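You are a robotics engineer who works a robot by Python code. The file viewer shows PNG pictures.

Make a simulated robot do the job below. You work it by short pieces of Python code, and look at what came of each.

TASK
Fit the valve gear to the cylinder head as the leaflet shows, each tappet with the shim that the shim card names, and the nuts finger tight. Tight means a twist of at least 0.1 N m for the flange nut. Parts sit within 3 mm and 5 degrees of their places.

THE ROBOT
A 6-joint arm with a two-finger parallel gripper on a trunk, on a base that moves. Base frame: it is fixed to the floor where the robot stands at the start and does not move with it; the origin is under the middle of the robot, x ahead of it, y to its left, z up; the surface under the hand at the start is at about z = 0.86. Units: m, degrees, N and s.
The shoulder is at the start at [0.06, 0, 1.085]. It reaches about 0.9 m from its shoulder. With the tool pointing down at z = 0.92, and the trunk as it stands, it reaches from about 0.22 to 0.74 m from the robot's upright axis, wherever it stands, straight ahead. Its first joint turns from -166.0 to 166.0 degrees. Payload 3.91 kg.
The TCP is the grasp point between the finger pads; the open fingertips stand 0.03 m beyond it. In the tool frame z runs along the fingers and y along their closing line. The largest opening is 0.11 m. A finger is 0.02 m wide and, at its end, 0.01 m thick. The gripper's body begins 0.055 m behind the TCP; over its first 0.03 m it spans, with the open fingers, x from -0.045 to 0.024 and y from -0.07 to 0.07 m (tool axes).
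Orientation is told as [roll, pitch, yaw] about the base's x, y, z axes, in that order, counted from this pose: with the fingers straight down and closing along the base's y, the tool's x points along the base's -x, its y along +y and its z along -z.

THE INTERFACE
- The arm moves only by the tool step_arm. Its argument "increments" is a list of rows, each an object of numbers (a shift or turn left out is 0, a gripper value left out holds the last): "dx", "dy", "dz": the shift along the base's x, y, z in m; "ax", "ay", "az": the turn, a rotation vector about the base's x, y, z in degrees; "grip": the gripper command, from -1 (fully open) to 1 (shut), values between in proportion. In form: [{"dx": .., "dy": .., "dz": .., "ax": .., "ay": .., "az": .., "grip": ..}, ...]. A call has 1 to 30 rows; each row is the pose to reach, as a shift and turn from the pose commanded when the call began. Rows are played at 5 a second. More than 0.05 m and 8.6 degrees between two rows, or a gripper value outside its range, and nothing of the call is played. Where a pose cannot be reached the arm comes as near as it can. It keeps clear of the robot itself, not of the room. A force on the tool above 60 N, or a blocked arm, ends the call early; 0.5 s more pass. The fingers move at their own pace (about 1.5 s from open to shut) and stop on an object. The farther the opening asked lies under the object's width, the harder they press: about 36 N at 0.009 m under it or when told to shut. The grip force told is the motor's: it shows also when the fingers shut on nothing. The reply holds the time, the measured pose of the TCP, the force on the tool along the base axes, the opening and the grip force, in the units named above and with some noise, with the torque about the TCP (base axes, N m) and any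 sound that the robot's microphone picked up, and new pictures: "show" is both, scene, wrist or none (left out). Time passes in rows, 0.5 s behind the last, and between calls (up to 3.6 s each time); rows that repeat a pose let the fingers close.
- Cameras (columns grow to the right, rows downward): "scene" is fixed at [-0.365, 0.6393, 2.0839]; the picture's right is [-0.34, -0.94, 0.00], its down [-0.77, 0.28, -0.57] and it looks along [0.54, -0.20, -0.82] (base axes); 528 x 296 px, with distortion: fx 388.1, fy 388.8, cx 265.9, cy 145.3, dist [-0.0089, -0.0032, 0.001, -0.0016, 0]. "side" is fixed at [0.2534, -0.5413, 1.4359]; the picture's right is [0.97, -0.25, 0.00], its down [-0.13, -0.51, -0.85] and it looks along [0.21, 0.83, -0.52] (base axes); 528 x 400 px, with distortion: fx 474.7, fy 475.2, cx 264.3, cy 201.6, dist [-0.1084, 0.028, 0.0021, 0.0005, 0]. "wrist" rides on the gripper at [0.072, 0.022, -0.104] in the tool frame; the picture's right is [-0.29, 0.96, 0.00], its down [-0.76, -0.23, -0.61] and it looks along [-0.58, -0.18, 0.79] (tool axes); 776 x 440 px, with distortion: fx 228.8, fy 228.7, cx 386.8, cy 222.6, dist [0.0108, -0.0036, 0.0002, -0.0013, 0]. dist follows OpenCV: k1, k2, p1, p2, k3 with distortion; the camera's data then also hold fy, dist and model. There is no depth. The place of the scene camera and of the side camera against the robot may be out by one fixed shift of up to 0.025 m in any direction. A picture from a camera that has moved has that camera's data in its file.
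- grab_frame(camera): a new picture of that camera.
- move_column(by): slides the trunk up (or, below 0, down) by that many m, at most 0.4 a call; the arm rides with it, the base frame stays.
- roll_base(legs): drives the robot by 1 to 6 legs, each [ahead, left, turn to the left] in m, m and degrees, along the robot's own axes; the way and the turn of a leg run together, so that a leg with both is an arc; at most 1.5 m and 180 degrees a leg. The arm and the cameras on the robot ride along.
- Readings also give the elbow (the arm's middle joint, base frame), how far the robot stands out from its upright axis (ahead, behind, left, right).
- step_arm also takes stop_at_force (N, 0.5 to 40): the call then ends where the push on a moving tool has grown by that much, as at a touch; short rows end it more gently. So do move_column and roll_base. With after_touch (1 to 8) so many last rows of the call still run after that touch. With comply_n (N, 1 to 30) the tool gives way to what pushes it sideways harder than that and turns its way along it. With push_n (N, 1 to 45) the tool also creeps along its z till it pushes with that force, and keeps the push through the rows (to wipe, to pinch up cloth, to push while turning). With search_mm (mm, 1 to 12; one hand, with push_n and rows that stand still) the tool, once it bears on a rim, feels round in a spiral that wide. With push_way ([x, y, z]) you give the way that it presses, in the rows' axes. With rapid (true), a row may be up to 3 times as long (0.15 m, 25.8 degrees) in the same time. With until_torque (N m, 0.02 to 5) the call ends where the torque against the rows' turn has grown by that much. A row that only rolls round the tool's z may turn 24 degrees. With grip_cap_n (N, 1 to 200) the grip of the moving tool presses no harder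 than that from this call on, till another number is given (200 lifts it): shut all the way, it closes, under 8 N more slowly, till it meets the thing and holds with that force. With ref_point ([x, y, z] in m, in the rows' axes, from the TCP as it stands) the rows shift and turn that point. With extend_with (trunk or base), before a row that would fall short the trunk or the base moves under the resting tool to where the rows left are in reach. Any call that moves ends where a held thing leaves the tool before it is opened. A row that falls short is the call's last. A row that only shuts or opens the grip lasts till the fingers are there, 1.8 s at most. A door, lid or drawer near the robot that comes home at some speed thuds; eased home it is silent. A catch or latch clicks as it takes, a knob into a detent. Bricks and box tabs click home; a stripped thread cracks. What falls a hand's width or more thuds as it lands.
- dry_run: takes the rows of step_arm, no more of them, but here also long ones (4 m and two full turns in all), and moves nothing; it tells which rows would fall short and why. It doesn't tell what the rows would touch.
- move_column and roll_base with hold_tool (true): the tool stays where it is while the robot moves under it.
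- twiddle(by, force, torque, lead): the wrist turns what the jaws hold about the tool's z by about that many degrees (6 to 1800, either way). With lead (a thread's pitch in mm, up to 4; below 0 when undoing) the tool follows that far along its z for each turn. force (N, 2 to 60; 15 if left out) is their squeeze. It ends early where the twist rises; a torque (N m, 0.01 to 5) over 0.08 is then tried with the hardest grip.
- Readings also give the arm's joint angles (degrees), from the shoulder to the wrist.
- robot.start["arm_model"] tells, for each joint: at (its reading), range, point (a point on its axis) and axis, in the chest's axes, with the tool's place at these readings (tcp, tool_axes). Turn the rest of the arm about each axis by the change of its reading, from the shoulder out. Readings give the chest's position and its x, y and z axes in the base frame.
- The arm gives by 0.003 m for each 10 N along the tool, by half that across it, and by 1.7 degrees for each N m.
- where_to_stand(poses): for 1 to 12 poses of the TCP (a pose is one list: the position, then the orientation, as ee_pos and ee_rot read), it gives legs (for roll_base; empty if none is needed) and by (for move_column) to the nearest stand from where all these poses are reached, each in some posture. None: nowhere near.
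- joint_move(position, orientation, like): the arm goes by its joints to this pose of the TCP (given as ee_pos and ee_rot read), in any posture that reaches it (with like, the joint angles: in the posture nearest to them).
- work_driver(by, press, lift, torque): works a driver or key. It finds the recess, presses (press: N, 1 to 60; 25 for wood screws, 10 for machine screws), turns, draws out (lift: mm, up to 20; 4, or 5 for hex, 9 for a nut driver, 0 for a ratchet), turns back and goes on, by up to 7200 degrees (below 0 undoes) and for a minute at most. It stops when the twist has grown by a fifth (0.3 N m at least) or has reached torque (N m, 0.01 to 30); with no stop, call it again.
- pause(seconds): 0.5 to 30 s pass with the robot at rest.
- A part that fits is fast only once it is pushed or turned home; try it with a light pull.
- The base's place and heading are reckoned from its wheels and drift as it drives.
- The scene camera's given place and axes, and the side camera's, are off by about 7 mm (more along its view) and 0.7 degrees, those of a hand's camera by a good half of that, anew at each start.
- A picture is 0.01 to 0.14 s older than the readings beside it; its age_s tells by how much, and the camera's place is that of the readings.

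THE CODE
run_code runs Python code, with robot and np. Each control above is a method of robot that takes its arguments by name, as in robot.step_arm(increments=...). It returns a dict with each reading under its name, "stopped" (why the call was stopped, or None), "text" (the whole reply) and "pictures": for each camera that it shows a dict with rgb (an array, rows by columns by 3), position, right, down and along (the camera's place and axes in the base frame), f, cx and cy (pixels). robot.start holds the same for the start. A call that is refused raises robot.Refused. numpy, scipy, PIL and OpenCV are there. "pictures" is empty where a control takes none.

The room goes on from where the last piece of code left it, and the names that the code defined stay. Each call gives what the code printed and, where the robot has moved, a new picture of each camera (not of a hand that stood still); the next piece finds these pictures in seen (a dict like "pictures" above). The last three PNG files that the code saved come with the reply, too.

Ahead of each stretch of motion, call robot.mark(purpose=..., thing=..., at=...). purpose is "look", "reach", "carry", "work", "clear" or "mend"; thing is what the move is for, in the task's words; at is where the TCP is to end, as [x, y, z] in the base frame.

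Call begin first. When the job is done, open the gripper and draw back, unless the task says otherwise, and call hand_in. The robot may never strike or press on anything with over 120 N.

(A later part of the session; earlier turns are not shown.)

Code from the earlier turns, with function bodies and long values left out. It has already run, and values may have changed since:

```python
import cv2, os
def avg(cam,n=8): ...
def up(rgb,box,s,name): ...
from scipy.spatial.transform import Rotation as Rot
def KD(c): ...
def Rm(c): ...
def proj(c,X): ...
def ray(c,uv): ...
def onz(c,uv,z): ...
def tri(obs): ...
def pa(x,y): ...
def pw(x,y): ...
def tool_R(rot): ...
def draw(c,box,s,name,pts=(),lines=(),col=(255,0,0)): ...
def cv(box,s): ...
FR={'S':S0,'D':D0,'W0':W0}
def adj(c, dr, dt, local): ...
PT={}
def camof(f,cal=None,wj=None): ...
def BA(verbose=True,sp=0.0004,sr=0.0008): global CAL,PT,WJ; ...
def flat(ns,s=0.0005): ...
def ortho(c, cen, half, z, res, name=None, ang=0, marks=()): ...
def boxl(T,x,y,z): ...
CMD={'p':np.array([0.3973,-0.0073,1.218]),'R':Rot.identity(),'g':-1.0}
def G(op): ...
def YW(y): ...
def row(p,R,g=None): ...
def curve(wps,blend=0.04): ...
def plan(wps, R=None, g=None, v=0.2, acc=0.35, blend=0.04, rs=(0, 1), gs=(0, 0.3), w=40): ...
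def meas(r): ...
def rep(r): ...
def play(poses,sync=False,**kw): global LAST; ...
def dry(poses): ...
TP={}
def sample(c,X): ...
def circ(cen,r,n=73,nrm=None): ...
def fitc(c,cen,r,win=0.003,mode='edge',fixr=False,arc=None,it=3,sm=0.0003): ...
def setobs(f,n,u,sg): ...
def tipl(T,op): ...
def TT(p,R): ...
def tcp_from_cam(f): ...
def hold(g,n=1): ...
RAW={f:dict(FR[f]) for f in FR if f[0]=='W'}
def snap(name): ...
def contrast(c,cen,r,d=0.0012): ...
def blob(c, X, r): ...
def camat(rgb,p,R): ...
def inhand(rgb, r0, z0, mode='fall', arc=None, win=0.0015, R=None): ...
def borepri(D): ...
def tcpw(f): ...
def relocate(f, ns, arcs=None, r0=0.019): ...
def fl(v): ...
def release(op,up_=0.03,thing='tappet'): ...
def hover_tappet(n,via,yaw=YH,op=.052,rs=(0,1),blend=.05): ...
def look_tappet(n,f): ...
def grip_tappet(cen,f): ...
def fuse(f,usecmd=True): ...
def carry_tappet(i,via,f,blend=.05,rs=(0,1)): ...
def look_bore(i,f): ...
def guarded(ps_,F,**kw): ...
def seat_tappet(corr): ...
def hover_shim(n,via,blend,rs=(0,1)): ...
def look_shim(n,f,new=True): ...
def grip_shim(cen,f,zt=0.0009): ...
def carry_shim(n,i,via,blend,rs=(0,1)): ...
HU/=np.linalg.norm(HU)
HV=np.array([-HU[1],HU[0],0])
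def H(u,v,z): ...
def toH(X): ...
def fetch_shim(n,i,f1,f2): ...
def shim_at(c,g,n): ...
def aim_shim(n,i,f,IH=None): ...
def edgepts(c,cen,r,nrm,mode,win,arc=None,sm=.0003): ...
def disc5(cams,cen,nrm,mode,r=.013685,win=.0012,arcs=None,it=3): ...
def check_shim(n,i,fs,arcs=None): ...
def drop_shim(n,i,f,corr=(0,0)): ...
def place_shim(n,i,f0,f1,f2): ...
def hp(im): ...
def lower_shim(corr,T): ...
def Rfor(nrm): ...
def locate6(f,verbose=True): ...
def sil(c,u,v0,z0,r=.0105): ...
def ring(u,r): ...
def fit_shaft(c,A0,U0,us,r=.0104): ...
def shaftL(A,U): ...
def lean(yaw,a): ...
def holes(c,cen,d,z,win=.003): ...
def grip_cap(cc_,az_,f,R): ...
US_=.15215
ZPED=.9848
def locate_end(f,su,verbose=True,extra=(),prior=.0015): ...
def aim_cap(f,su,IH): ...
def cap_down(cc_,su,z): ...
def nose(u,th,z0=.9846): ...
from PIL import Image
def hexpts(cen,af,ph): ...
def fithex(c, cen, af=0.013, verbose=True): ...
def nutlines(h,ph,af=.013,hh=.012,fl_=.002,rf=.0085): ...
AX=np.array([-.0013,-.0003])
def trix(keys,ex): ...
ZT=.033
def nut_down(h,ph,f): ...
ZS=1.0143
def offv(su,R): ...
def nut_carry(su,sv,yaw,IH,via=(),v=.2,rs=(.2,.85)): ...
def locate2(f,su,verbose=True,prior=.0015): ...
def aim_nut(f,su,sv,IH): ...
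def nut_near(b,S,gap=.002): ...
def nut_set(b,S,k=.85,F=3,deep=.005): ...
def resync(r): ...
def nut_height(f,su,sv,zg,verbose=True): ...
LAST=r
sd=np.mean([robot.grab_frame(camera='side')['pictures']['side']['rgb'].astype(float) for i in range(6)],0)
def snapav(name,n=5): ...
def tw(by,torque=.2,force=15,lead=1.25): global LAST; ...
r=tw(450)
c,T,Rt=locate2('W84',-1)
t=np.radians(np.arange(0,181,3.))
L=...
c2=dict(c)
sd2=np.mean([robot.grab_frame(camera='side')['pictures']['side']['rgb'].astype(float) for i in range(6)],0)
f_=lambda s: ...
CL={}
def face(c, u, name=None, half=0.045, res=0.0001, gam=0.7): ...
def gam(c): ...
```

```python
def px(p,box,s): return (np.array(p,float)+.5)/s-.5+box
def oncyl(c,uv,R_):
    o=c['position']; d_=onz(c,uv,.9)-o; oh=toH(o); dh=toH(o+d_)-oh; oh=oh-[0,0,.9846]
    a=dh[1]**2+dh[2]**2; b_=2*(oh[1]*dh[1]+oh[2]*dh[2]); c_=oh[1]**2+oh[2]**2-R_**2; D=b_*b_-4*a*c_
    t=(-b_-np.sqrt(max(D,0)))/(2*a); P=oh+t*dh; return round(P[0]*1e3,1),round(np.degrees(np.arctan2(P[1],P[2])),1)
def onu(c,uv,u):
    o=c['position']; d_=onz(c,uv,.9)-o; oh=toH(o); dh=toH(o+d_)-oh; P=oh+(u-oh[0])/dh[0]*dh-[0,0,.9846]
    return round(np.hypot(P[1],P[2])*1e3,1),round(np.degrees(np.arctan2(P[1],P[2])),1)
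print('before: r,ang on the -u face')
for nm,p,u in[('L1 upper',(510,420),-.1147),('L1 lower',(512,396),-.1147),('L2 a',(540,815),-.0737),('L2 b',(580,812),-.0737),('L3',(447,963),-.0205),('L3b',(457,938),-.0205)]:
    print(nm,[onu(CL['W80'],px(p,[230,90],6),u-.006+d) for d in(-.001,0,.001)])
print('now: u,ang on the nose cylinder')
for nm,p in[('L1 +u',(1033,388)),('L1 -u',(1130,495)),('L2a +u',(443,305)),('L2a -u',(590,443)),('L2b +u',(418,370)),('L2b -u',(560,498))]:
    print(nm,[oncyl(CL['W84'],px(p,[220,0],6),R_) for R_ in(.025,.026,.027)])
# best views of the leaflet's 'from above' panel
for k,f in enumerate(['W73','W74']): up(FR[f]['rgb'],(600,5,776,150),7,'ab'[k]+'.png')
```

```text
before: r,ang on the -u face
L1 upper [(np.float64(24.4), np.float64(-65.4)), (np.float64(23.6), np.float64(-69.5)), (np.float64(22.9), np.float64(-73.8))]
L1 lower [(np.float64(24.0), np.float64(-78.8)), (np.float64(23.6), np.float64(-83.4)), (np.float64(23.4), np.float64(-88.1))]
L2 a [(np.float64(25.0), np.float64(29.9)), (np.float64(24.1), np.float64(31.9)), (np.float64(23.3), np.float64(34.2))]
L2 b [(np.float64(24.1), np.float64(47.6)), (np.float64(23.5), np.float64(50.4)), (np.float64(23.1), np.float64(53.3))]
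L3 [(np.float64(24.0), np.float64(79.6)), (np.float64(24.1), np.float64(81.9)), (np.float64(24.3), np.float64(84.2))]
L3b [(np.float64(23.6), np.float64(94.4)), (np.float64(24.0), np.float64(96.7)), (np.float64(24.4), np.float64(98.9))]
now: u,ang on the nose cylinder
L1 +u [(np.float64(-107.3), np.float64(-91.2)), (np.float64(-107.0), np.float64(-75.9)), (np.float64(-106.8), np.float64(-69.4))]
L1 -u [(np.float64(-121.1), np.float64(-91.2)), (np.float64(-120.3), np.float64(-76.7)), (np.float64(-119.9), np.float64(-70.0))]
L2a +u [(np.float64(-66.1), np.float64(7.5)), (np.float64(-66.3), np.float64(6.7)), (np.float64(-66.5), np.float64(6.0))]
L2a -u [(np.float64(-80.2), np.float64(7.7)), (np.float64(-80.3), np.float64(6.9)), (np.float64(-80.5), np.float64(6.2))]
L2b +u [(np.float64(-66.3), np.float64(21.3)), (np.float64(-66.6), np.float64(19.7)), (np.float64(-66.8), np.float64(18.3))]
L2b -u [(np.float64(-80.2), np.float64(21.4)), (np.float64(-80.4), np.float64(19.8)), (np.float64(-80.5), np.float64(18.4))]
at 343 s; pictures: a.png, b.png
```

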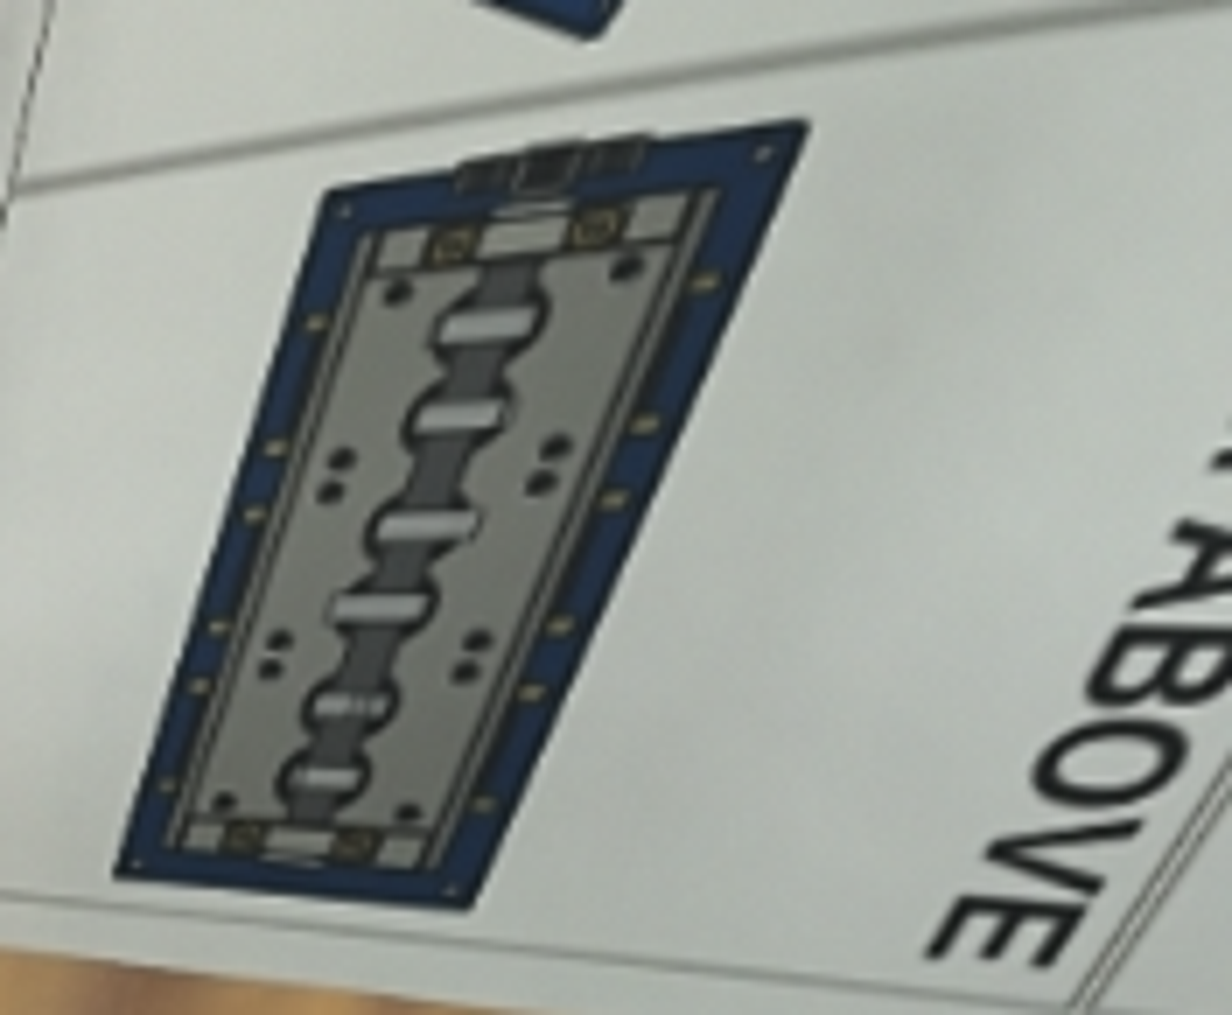

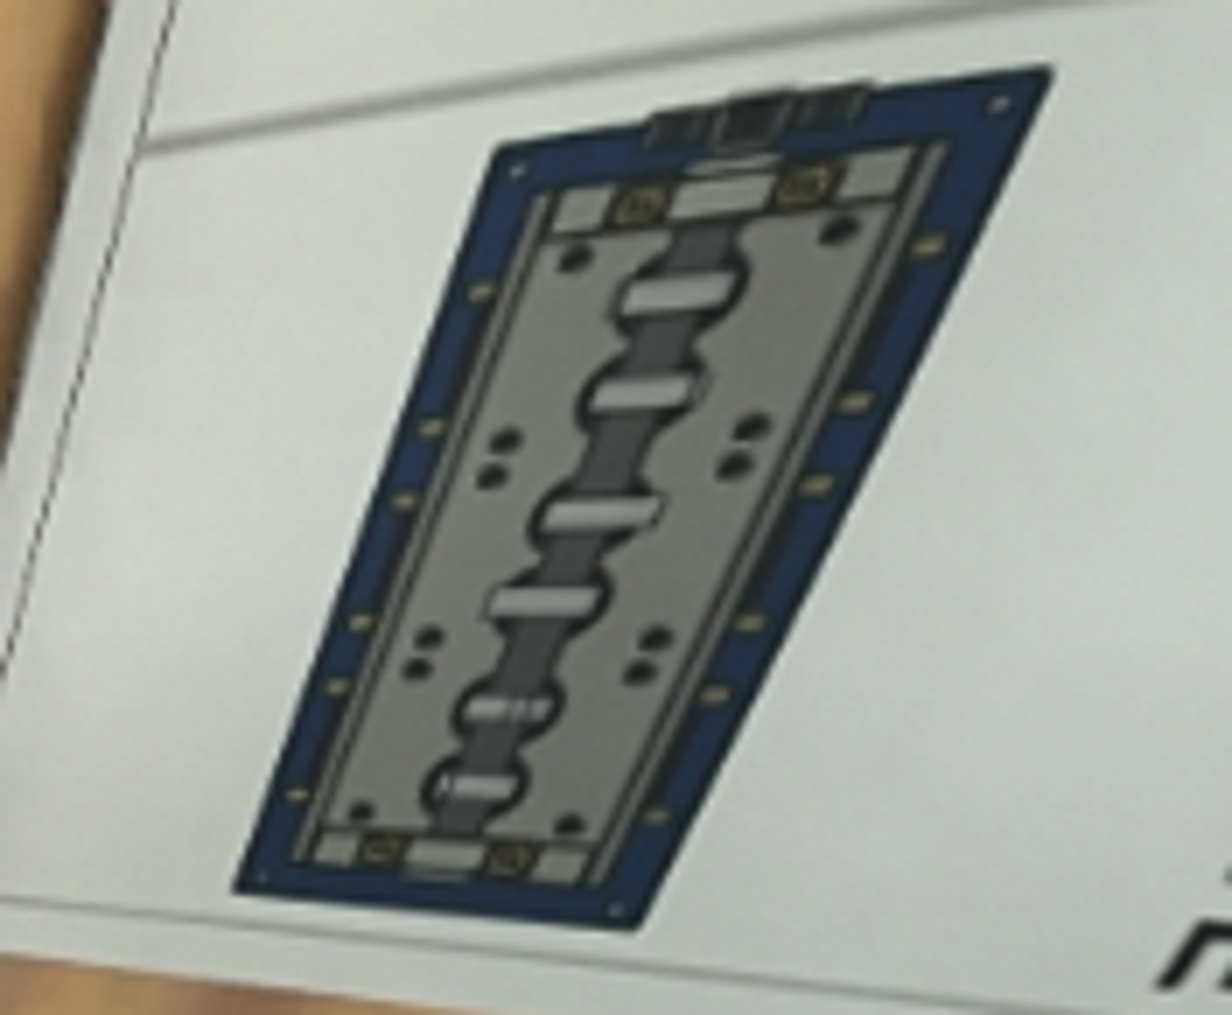

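```python
def syncR(r):
    e=r['ee_rot']; return Rot.from_euler('xyz',[e[0]+.2,e[1]+.05,e[2]],degrees=True)
CMD['R']=syncR(LAST); TP['W84']=(TP['W84'][0],CMD['R'],TP['W84'][2]); fuse('W84'); CL['W84'],T84,Rt84=locate2('W84',-1)
print('axis at tips vs stud',((toH(T84+Rt84@np.r_[AX,ZT])-[-US_,.0262,0])*1e3).round(2))
for nm,p in[('L2a +u',(443,305)),('L2a -u',(590,443)),('L2b +u',(418,370)),('L2b -u',(560,498))]: print(nm,[oncyl(CL['W84'],px(p,[220,0],6),R_) for R_ in(.0245,.025)])
# rectify the top view by its floor plugs
ims=[]
for f,P in[('W74',[(575,260),(838,230),(507,440),(752,427),(492,477),(735,465),(429,638),(656,638),(417,668),(638,672),(361,812),(570,825)]),
           ('W73',[(397,293),(626,268),(342,459),(556,447),(330,491),(541,483),(280,640),(478,640),(270,668),(465,671),(223,802),(408,812)])]:
    src=np.array([px(p,[600,5],7) for p in P],np.float32); uu=[-133.2,-55.2,-39,39,55.2,133.2]
    dst=np.array([((u+200)*4,(60-v)*4) for u in uu for v in(-42,42)],np.float32)
    Hm,_=cv2.findHomography(src,dst); print(np.abs(cv2.perspectiveTransform(src[None],Hm)[0]-dst).max()/4)
    im=cv2.warpPerspective(FR[f]['rgb'],Hm,(1500,480),flags=cv2.INTER_CUBIC); im=(np.clip(im/170,0,1)**.8*255).astype(np.uint8).copy()
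    for v in range(-30,31,10): cv2.line(im,(290,(60-v)*4),(305,(60-v)*4),(255,0,0),1); cv2.line(im,(1150,(60-v)*4),(1165,(60-v)*4),(255,0,0),1)
    ims.append(im)
Image.fromarray(np.vstack(ims)).save('a.png')
for f in['W67','W68','W70']: CL[f]=locate_end(f,1,False)[0] if f!='W70' else camof(f)
draw(gam(CL['W70']),(360,190,450,270),12,'b.png'); draw(gam(CL['W74']),(360,190,450,270),12,'c.png')
```

```text
marks [((-39.0, 42.0), [-0.1, -0.1]), ((-55.0, 42.0), [0.0, -0.1]), ((-133.0, 42.0), [0.3, 0.0]), ((-174.0, -75.0), [-0.8, 1.0])] 
 tcp-cmd [0.12 0.72 0.38] rot [ 0.04 -0.09 -0.12]
axis at tips vs stud [  -1.02    0.83 1016.98]
L2a +u [(np.float64(-65.6), np.float64(9.5)), (np.float64(-65.7), np.float64(9.0))]
L2a -u [(np.float64(-79.7), np.float64(9.8)), (np.float64(-79.8), np.float64(9.3))]
L2b +u [(np.float64(-65.8), np.float64(23.9)), (np.float64(-65.9), np.float64(23.0))]
L2b -u [(np.float64(-79.7), np.float64(24.0)), (np.float64(-79.8), np.float64(23.1))]
0.83469963
0.5425873
at 343 s; pictures: a.png, b.png, c.png
```

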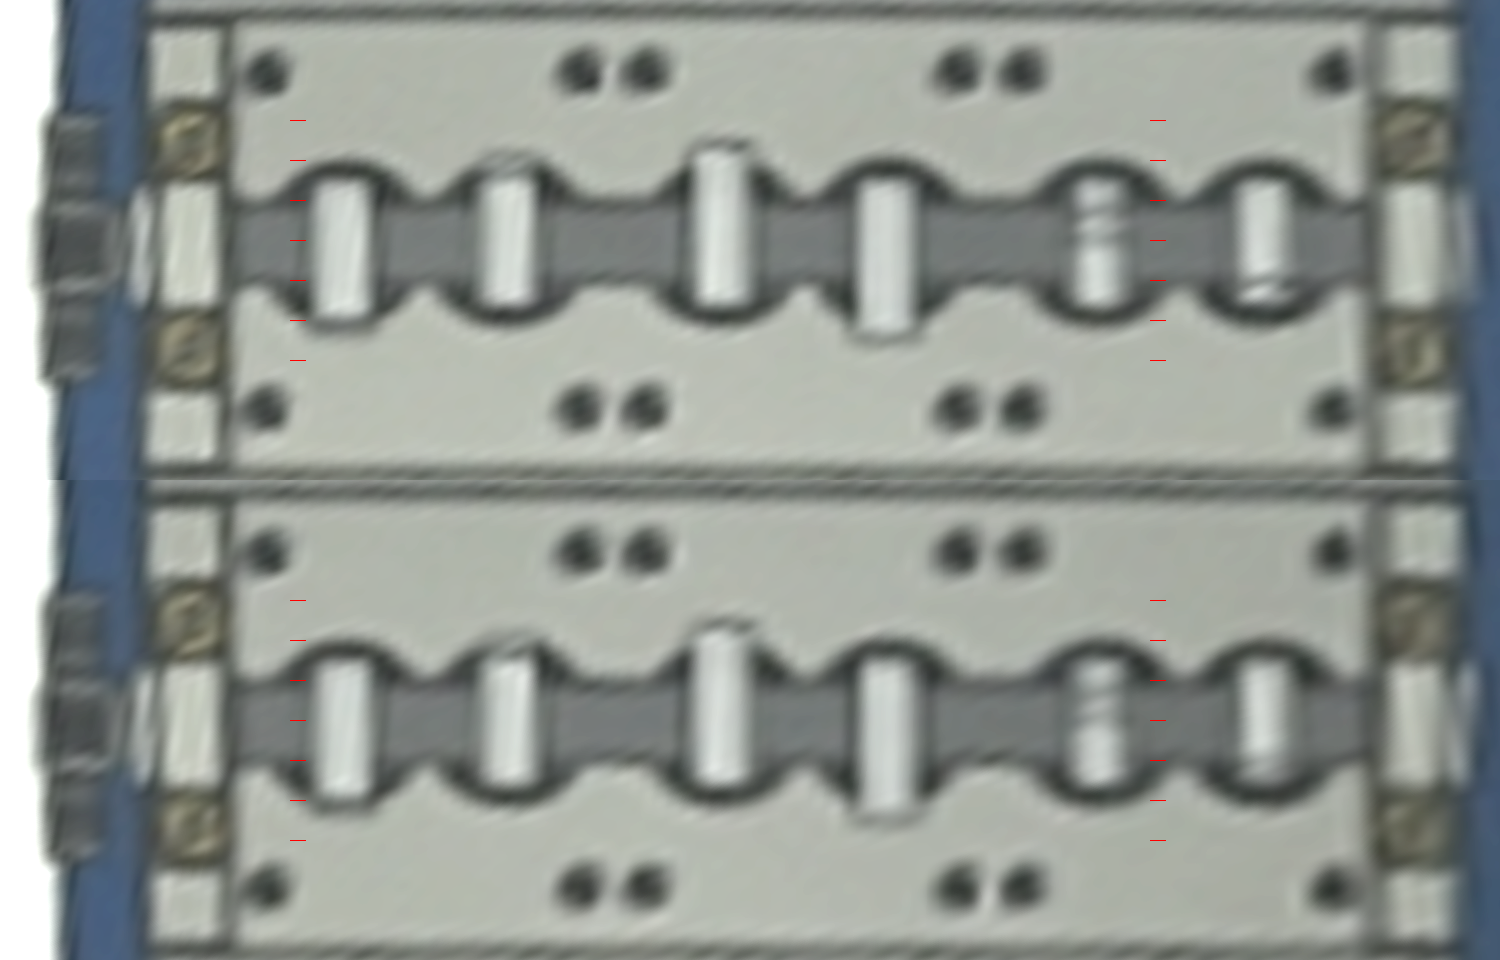

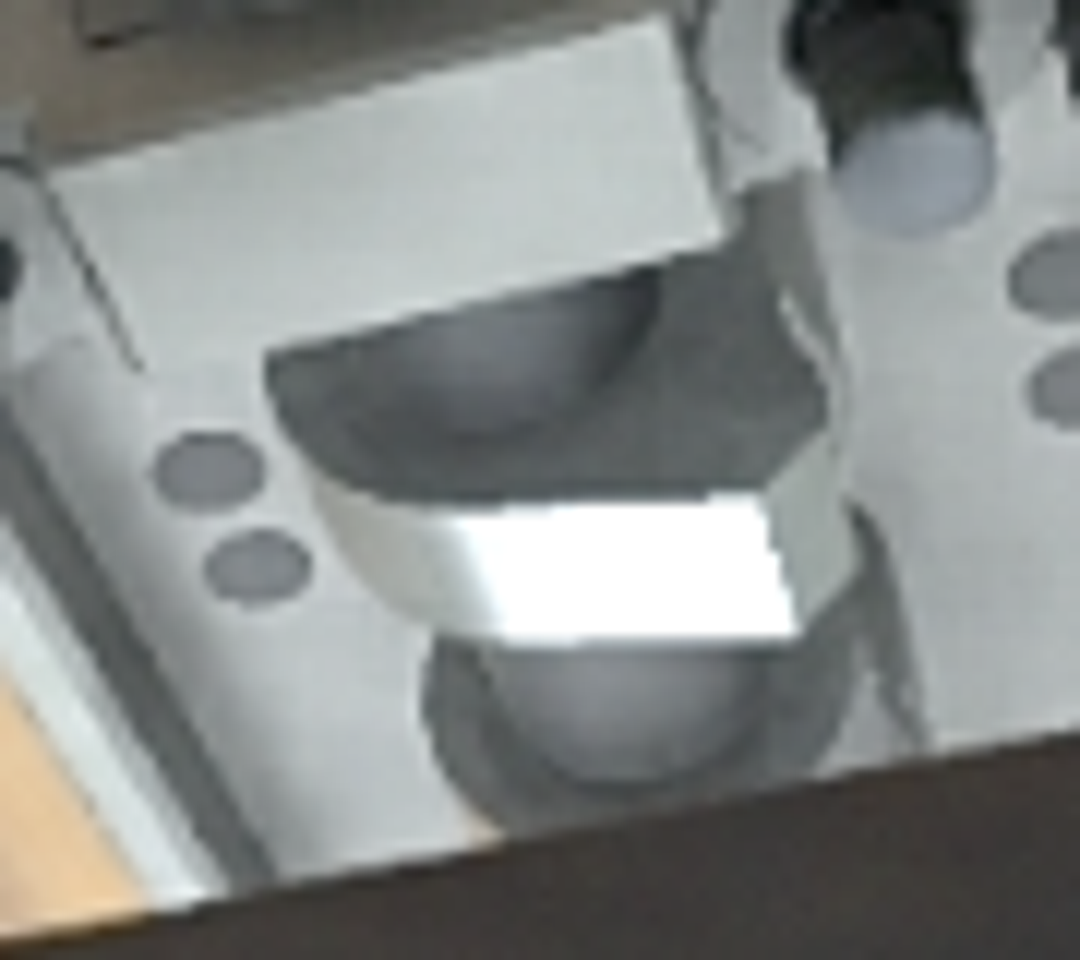

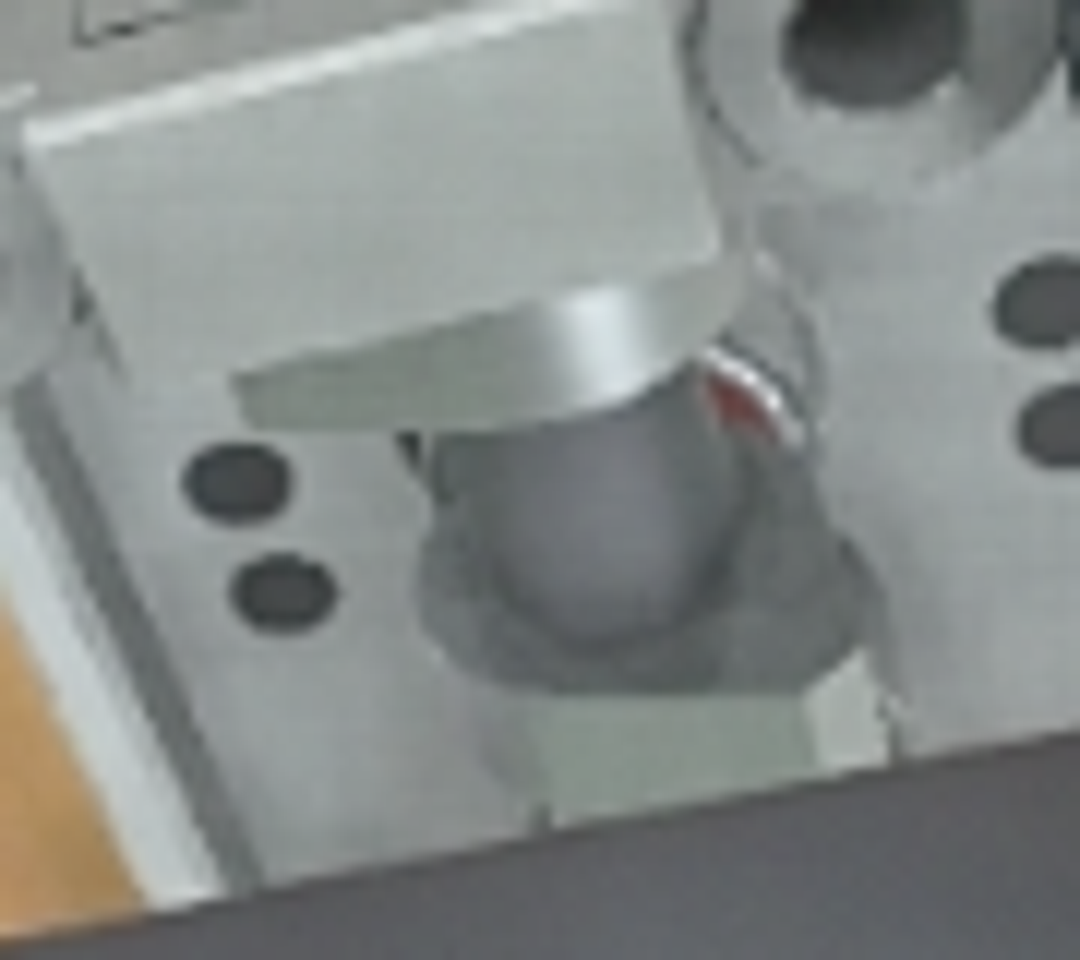

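```python
for nm,f,p in[('L6a +u','W70',(760,492)),('L6b +u','W70',(828,432)),('L6a -u','W70',(797,635)),('L6b -u','W70',(857,565)),('L2a -u','W74',(802,697)),('L2b -u','W74',(862,645))]:
    print(nm,[tuple(map(float,oncyl(CL[f],px(p,[360,190],12),R_))) for R_ in(.0237,.0242,.0247)])
for nm,p in[('L1 upper',(510,420)),('L1 lower',(512,396)),('L2 a',(540,815)),('L2 b',(580,812)),('L3',(447,963)),('L3b',(457,938))]:
    print(nm,[tuple(map(float,oncyl(CL['W80'],px(p,[230,90],6),R_))) for R_ in(.0237,.0242,.0247)])
print(CMD, TP['W61'][0] if 'W61' in TP else None, [ (f,(toH(TP[f][0])*1e3).round(1),TP[f][1].as_euler('xyz',degrees=True).round(1)) for f in['W60','W61','W62','W63']])
```

```text
L6a +u [(116.8, -37.3), (117.5, -36.5), (118.2, -35.7)]
L6b +u [(115.3, -53.8), (116.2, -52.3), (117.1, -50.9)]
L6a -u [(102.0, -36.6), (102.8, -35.9), (103.6, -35.1)]
L6b -u [(101.9, -52.8), (102.9, -51.3), (103.9, -49.9)]
L2a -u [(-79.6, 31.7), (-80.1, 31.0), (-80.7, 30.4)]
L2b -u [(-79.5, 47.9), (-80.2, 46.7), (-80.9, 45.5)]
L1 upper [(-120.9, -68.7), (-121.5, -66.1), (-122.1, -63.8)]
L1 lower [(-121.0, -81.9), (-122.2, -76.4), (-123.1, -72.6)]
L2 a [(-79.2, 33.0), (-79.8, 31.7), (-80.4, 30.5)]
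L2 b [(-80.0, 49.5), (-80.9, 47.0), (-81.7, 44.8)]
L3 [(-30.2, 73.2), (-34.4, 63.4), (-36.8, 58.1)]
L3b [(-44.3, 52.3), (-45.6, 49.4), (-46.7, 47.0)]
{'p': array([0.3142, 0.4652, 1.0496]), 'R': Rotation.from_matrix(array([[ 0.0175, -0.9996,  0.0227],
                            [ 0.9998,  0.0175,  0.0005],
                            [-0.0009,  0.0227,  0.9997]])), 'g': 1.0} [0.3487 0.3536 1.0275] [('W60', array([  2.7, 158. , 939.6]), array([ -4. ,  -0. , 120.3])), ('W61', array([ -37.5,    0. , 1027.5]), array([  0. ,   0. , 120.2])), ('W62', array([ -37.5,    0.3, 1003. ]), array([  0. ,   0. , 120.2])), ('W63', array([ -37.5,    0.3, 1004.4]), array([  0. ,   0. , 120.2]))]
at 343 s; pictures: none, as the robot has not moved
```

```python
def axis_to(T,Rt,su,sv,ztip,R):
    # commanded TCP that puts the roll axis on the stud with the tips at ztip, for the new orientation R
    want=H(su*US_,sv*.0262,ztip)-TT([0,0,0],R)[1]@np.r_[AX,ZT]
    return CMD['p']+(want-T)
R1=YW(103); p1=axis_to(T84,Rt84,-1,1,1.0175,R1); print((p1-CMD['p'])*1e3)
robot.mark(purpose='mend',thing='first flange nut, take hold of it again',at=fl(p1-[0,0,.0085]))
play(plan([p1],R1,G(.0195),v=.02,acc=.1,w=30,gs=(0,.3))+[(p1,R1,None)])
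c=snapav('W85'); up((np.clip(c['rgb']/200,0,1)**.7*255).astype(np.uint8),(360,155,420,215),18,'b.png')
X,T,Rt=nut_height('W85',-1,1,1.015); print('axis at tips vs stud',((toH(T+Rt@np.r_[AX,ZT])-[-US_,.0262,0])*1e3).round(2))
```

```text
[-0.4986 -1.3204  0.5214]
t 344.2 pos [0.3141 0.4646 1.051 ] err mm [0.4 0.7 0.9] rot [-0.3, -0.2, 103.3] F [-0.2, -0.8, 0.5] M [-0.03, 0.06, -0.03] op 0.0192 gf 0.0 stopped None
  > joints allow a turn about the tool's z of: [210.0, -130.0]
marks [((-39.0, 42.0), [0.0, 0.0]), ((-55.0, 42.0), [-0.0, -0.0]), ((-133.0, 42.0), [0.0, -0.0])] 
 tcp-cmd [-0.31  1.22  0.66] rot [ 0.01 -0.    0.02]
  hole [0.3136 0.4663 1.015 ] r 4.38 e 0.05 hex off [-0.07  0.08] ph 26.2 af 13.24 score 25
nut top z 1.0157  gap under flange 0.89 mm, off-axis [-0.25  0.01] ph 26.2 in hand [-0.7  -0.26 35.1 ] tips z 1.0178
axis at tips vs stud [  -0.69   -0.   1017.79]
at 344 s; pictures: scene, wrist, side, b.png, a.png
```

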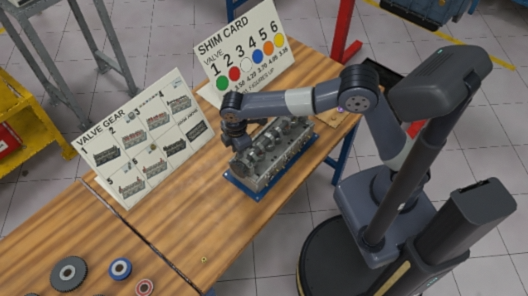

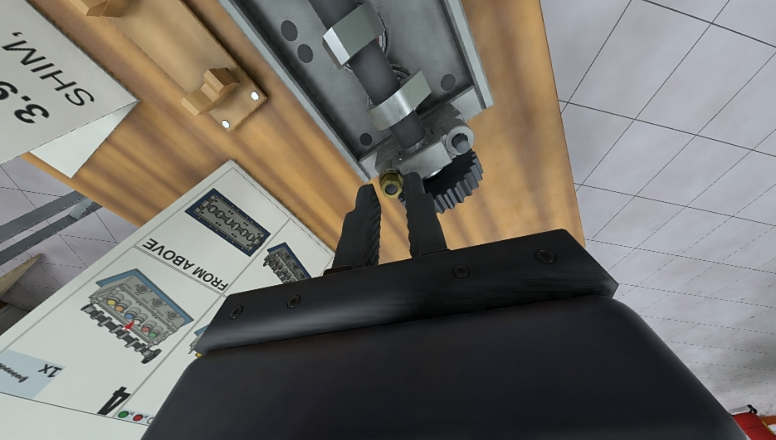

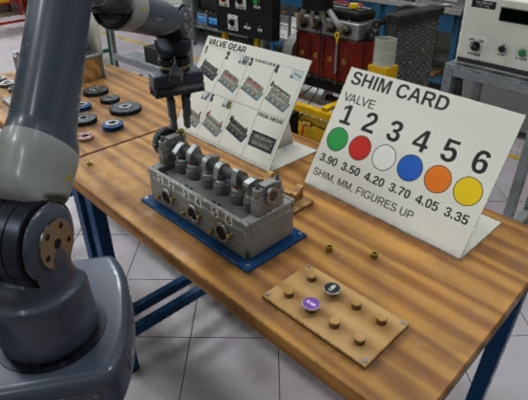

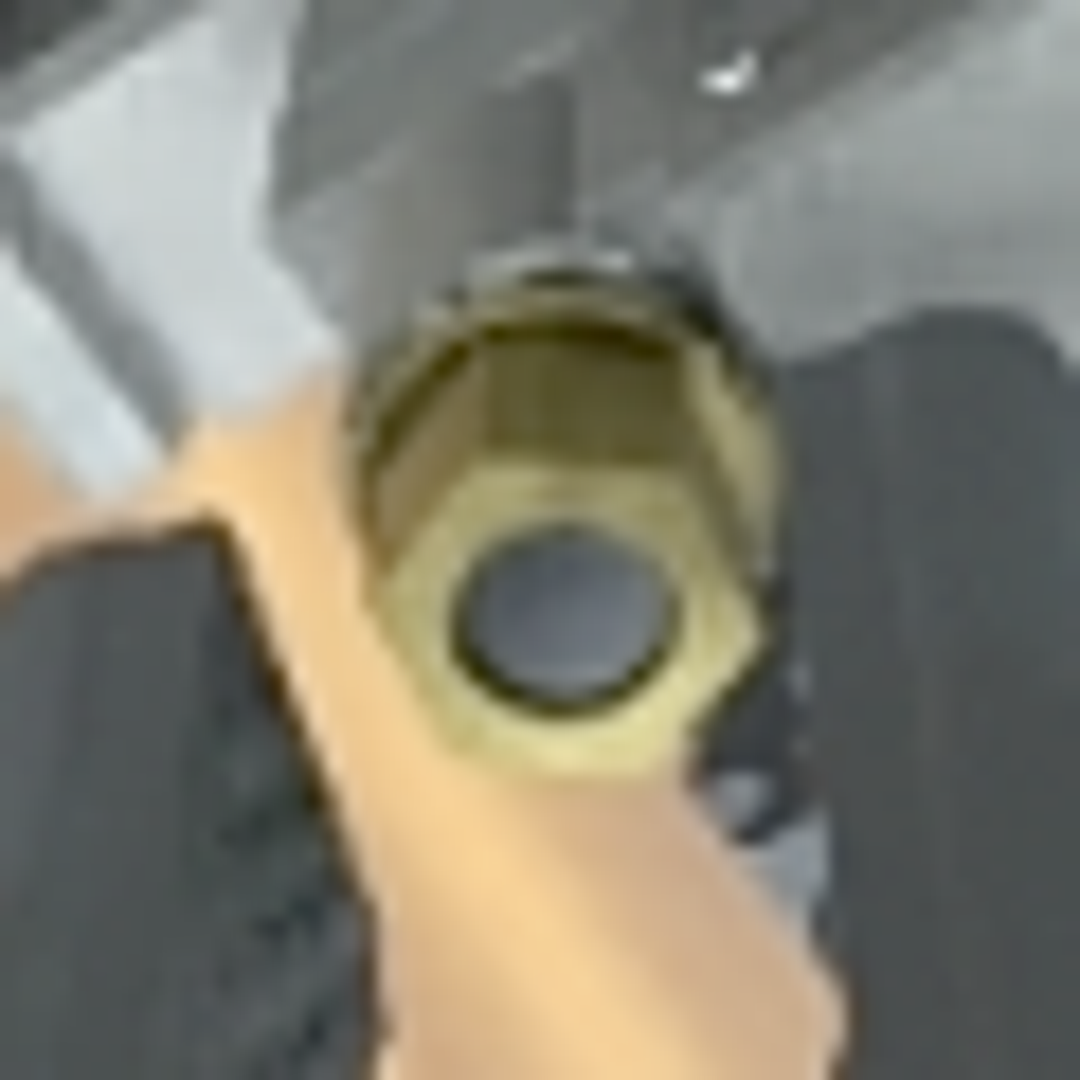

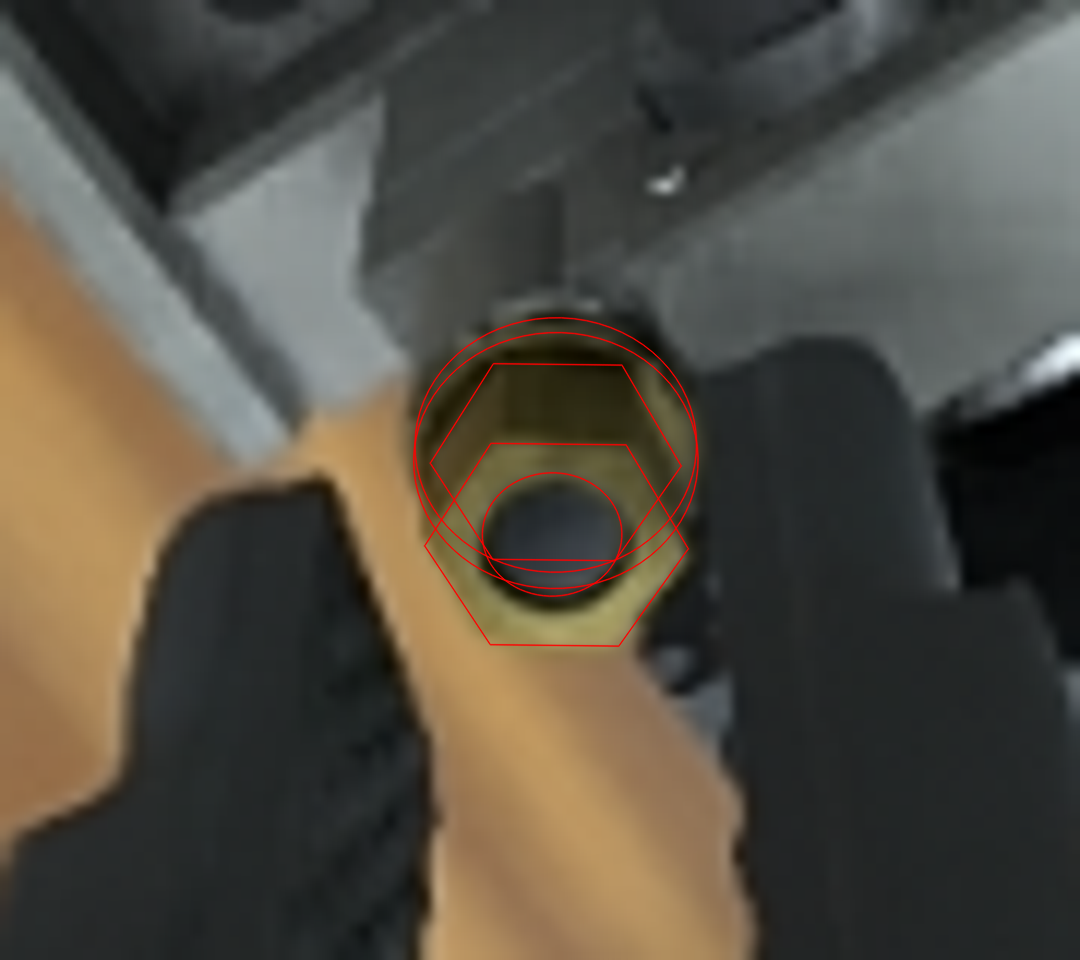

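```python
def yaw_of(R): return R.as_euler('xyz',degrees=True)[2]
def turn(by,step,lead=.00125,tq=.18,g=None,dz0=0):
    # clockwise seen from above, following the thread
    p0=CMD['p'].copy(); R0=CMD['R']; n=int(np.ceil(abs(by)/step)); y0=meas(LAST)[1]
    ps=[(p0-[0,0,lead*by*k/n/360+dz0],YW(-by*k/n)*R0,g) for k in range(1,n+1)]
    r=play(ps,**({'until_torque':tq} if tq else {}))
    if r['stopped']:
        a=(yaw_of(y0)-r['ee_rot'][2]+20)%360-20; CMD['R']=YW(-a)*R0; CMD['p']=p0-[0,0,lead*a/360+dz0]; print('turned',round(a,1))
    return r
R1=YW(116); p1=axis_to(T,Rt,-1,1,1.0095,R1); print((p1-CMD['p'])*1e3)
play(plan([p1],R1,v=.02,acc=.1,w=30)+[(p1,R1,None),(p1,R1,1.)])
robot.mark(purpose='work',thing='first flange nut, finger tight',at=fl(p1-[0,0,.0007]))
r=turn(210,7); print(r['text'])
c=snapav('W86'); up((np.clip(c['rgb']/200,0,1)**.7*255).astype(np.uint8),(350,145,430,225),13,'b.png')
```

```text
[ 0.7286 -0.4613 -8.286 ]
t 345.9 pos [0.3144 0.4636 1.0424] err mm [-0.   0.2  0.6] rot [-0.3, -0.2, 116.1] F [-1.2, -1.5, 0.1] M [-0.02, 0.02, -0.13] op 0.0124 gf 35.7 stopped None
  > mean force: [-0.61, -0.28, -0.09]
  > joints allow a turn about the tool's z of: [220.0, -110.0]
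t 346.9 pos [0.3144 0.4635 1.0424] err mm [-0.   0.1  1.3] rot [0.0, -0.1, 107.5] F [-1.1, 0.6, -0.1] M [-0.01, 0.01, -0.13] op 0.0121 gf 36.4 stopped stopped in row 3: the torque grew by the amount asked; the commanded pose is now the measured one
  > joints allow a turn about the tool's z of: [210.0, -120.0]
  > stopped in row 3: the torque grew by the amount asked; the commanded pose is now the measured one
turned 8.6
time_s: 346.9
ee_pos: [0.3144, 0.4635, 1.0424]
ee_rot: [0.0, -0.1, 107.5]
ft_force: [-1.1, 0.6, -0.1]
moment: [-0.01, 0.01, -0.13]
opening: 0.0121
grasp_force: 36.4
joint angles: [-61.2, 41.0, 0.0, 66.8, 0.1, 72.1, -46.3]
elbow: [0.1631, 0.1874, 1.3805]
joints allow a turn about the tool's z of: [210.0, -120.0]
trunk travel left (down, up): [-0.525, 0.065]
robot x, y, heading: [-0.0021, 0.0, 0.1]
stands out: [0.375, 0.296, 0.516, 0.296]
chest position: [-0.0001, 0.0029, 1.0835]
chest axes: [[1.0, 0.0, -0.0003], [0.0, 1.0, -0.0016], [0.0003, 0.0016, 1.0]]
stopped in row 3: the torque grew by the amount asked; the commanded pose is now the measured one
at 347 s; pictures: scene, wrist, side, b.png
```

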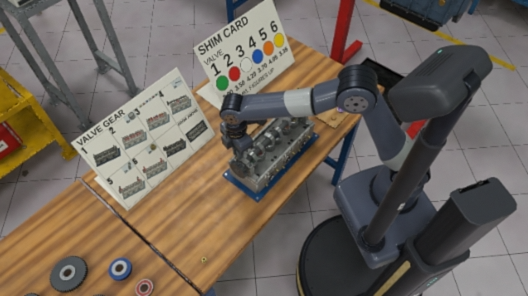

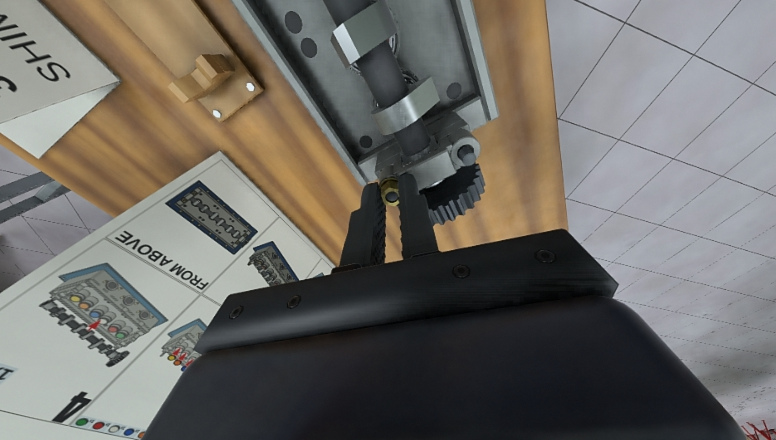

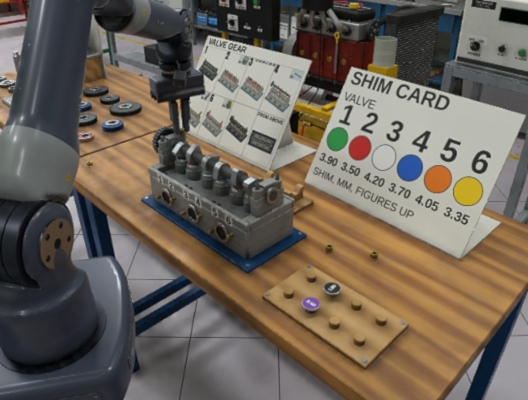

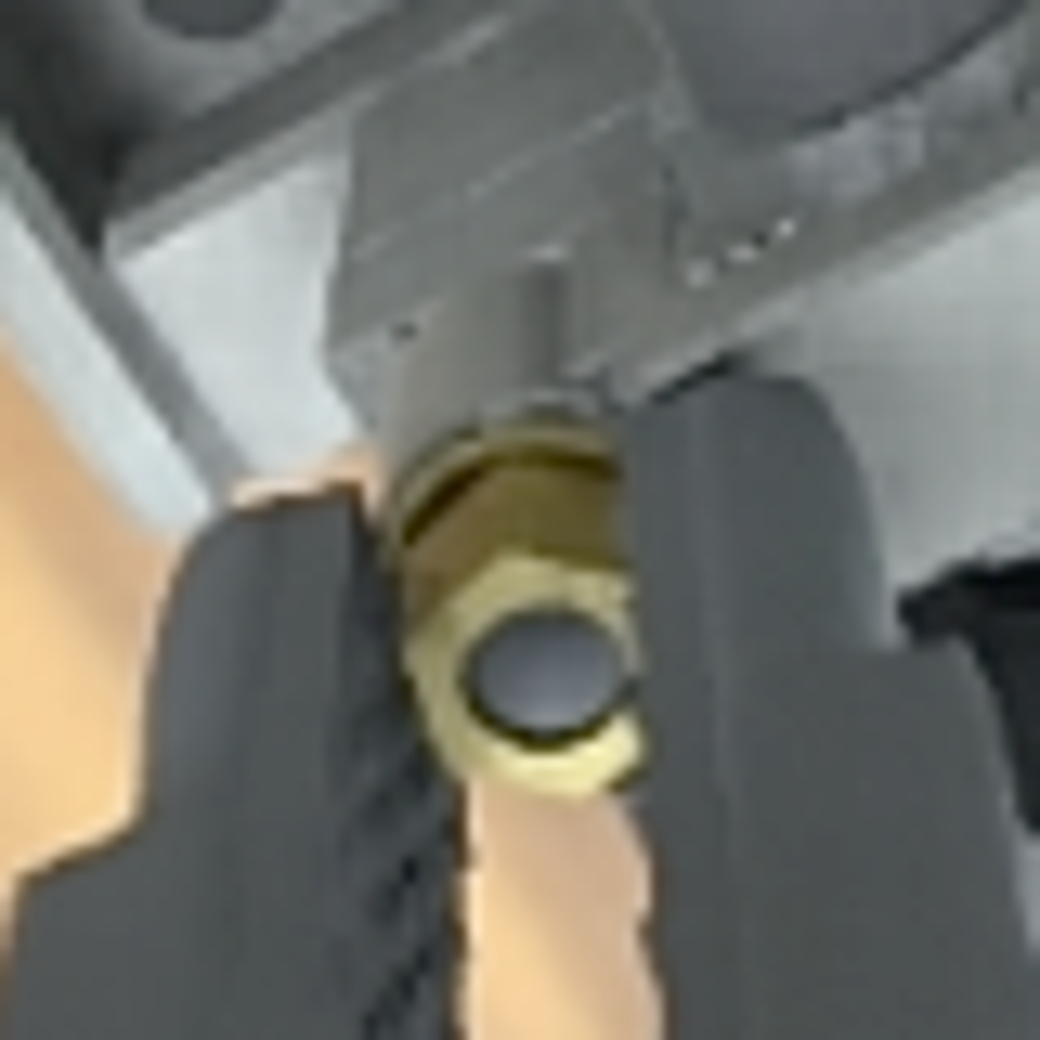

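```python
CMD['p']=meas(LAST)[0]-np.array([-.0003,.0008,.0012]); CMD['R']=YW(107.5)
for i in range(6):
    r=turn(3,1,tq=None)
    if r['moment'][2]>.19 or r['opening']>.0132: break
```

```text
t 352.2 pos [0.3144 0.4635 1.0425] err mm [-0.3  0.8  1.3] rot [-0.2, -0.1, 105.0] F [0.0, -1.2, -0.4] M [0.04, 0.0, 0.11] op 0.0121 gf 35.9 stopped None
  > joints allow a turn about the tool's z of: [210.0, -120.0]
t 353.1 pos [0.3144 0.4636 1.0425] err mm [-0.3  0.9  1.3] rot [0.1, 0.0, 102.2] F [-1.2, -0.2, 0.1] M [-0.03, 0.03, 0.26] op 0.0122 gf 36.4 stopped None
  > joints allow a turn about the tool's z of: [210.0, -130.0]
at 353 s; pictures: scene, wrist, side
```

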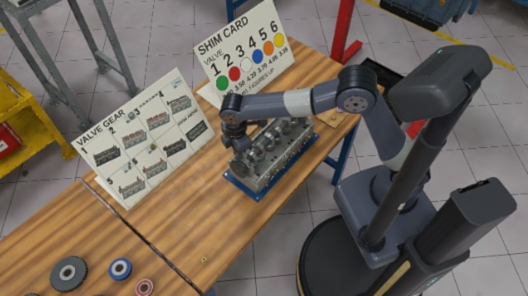

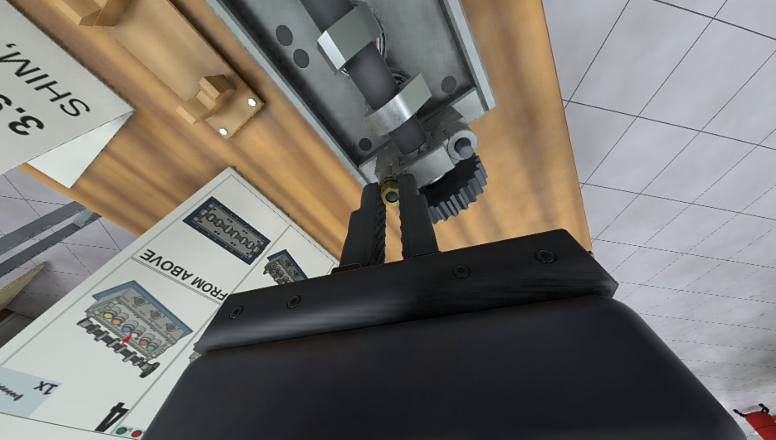

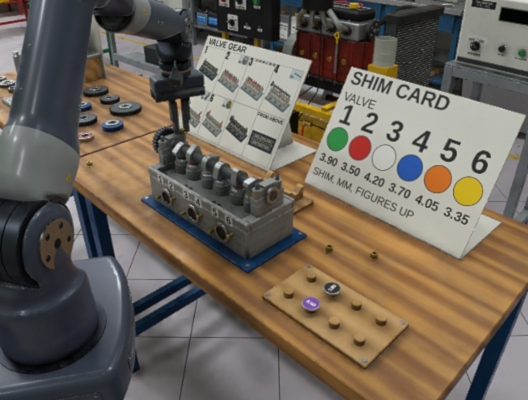

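```python
robot.mark(purpose='clear',thing='first flange nut',at=fl(CMD['p']+[0,0,.03]))
play(hold(G(.0195),1))
c=snapav('W87'); X,T,Rt=nut_height('W87',-1,1,1.015)
def rollpose(th,back=0):
    R=Rot.from_rotvec(-HU*np.radians(th))*YW(120.13)
    return H(-.0465,0,.9846)+R.apply([0,0,.025+back])-np.array([-.0004,.0012,.0011]),R
p0=CMD['p'].copy(); pg,Rg=rollpose(-17); pu,_=rollpose(-17,.065)
ps=plan([np.r_[p0[:2],1.078],pu,pg],Rg,G(.036),v=.12,acc=.25,blend=.02,rs=(.15,.65),gs=(.15,.6))+[(pg,Rg,None)]
dry(ps+[rollpose(t)+(None,) for t in(-8,0,8,18)])
robot.mark(purpose='mend',thing='camshaft, rolled by the finger',at=fl(pg))
play(ps)
c=snapav('W88'); c,T,Rt=locate2('W88',1); CL['W88']=c; print('grip centre',((toH(T+Rt@np.r_[AX,.025])-[0,0,.9846])*1e3).round(1))
draw(gam(c),(270,0,500,260),4.5,'b.png')
```

```text
t 353.7 pos [0.3144 0.4636 1.0429] err mm [-0.3  0.9  1.7] rot [-0.3, -0.3, 101.6] F [-0.9, -0.1, 0.3] M [0.01, 0.01, -0.02] op 0.0191 gf 0.1 stopped None
  > mean force: [-0.18, -0.1, -0.23]
  > joints allow a turn about the tool's z of: [210.0, -130.0]
marks [((-39.0, 42.0), [-0.0, 0.0]), ((-55.0, 42.0), [0.0, -0.1]), ((-133.0, 42.0), [0.0, 0.1])] 
 tcp-cmd [-0.96  1.47  1.57] rot [ 0.03  0.01 -0.  ]
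  hole [0.3135 0.4662 1.015 ] r 4.34 e 0.05 hex off [-0.02  0.06] ph 18.3 af 13.19 score 30
nut top z 1.0154  gap under flange 0.57 mm, off-axis [-0.39  0.02] ph 18.3 in hand [-1.7   0.01 27.39] tips z 1.0097
every row is in reach
t 356.2 pos [0.3385 0.3576 1.0081] err mm [0.2 1.1 0.7] rot [-16.9, -0.1, 120.5] F [-0.1, 0.1, 0.4] M [-0.01, -0.01, -0.02] op 0.0366 gf 0.0 stopped None
  > joints allow a turn about the tool's z of: [230.0, -110.0]
marks [((-39.0, -42.0), [-0.1, 0.0]), ((-55.0, -42.0), [0.0, -0.1]), ((-174.0, -75.0), [0.4, 0.1])] 
 tcp-cmd [-1.14 -0.29  1.69] rot [-0.    0.05  0.05]
grip centre [-46.9  -1.2   0.7]
at 356 s; pictures: scene, wrist, side, a.png, b.png
```

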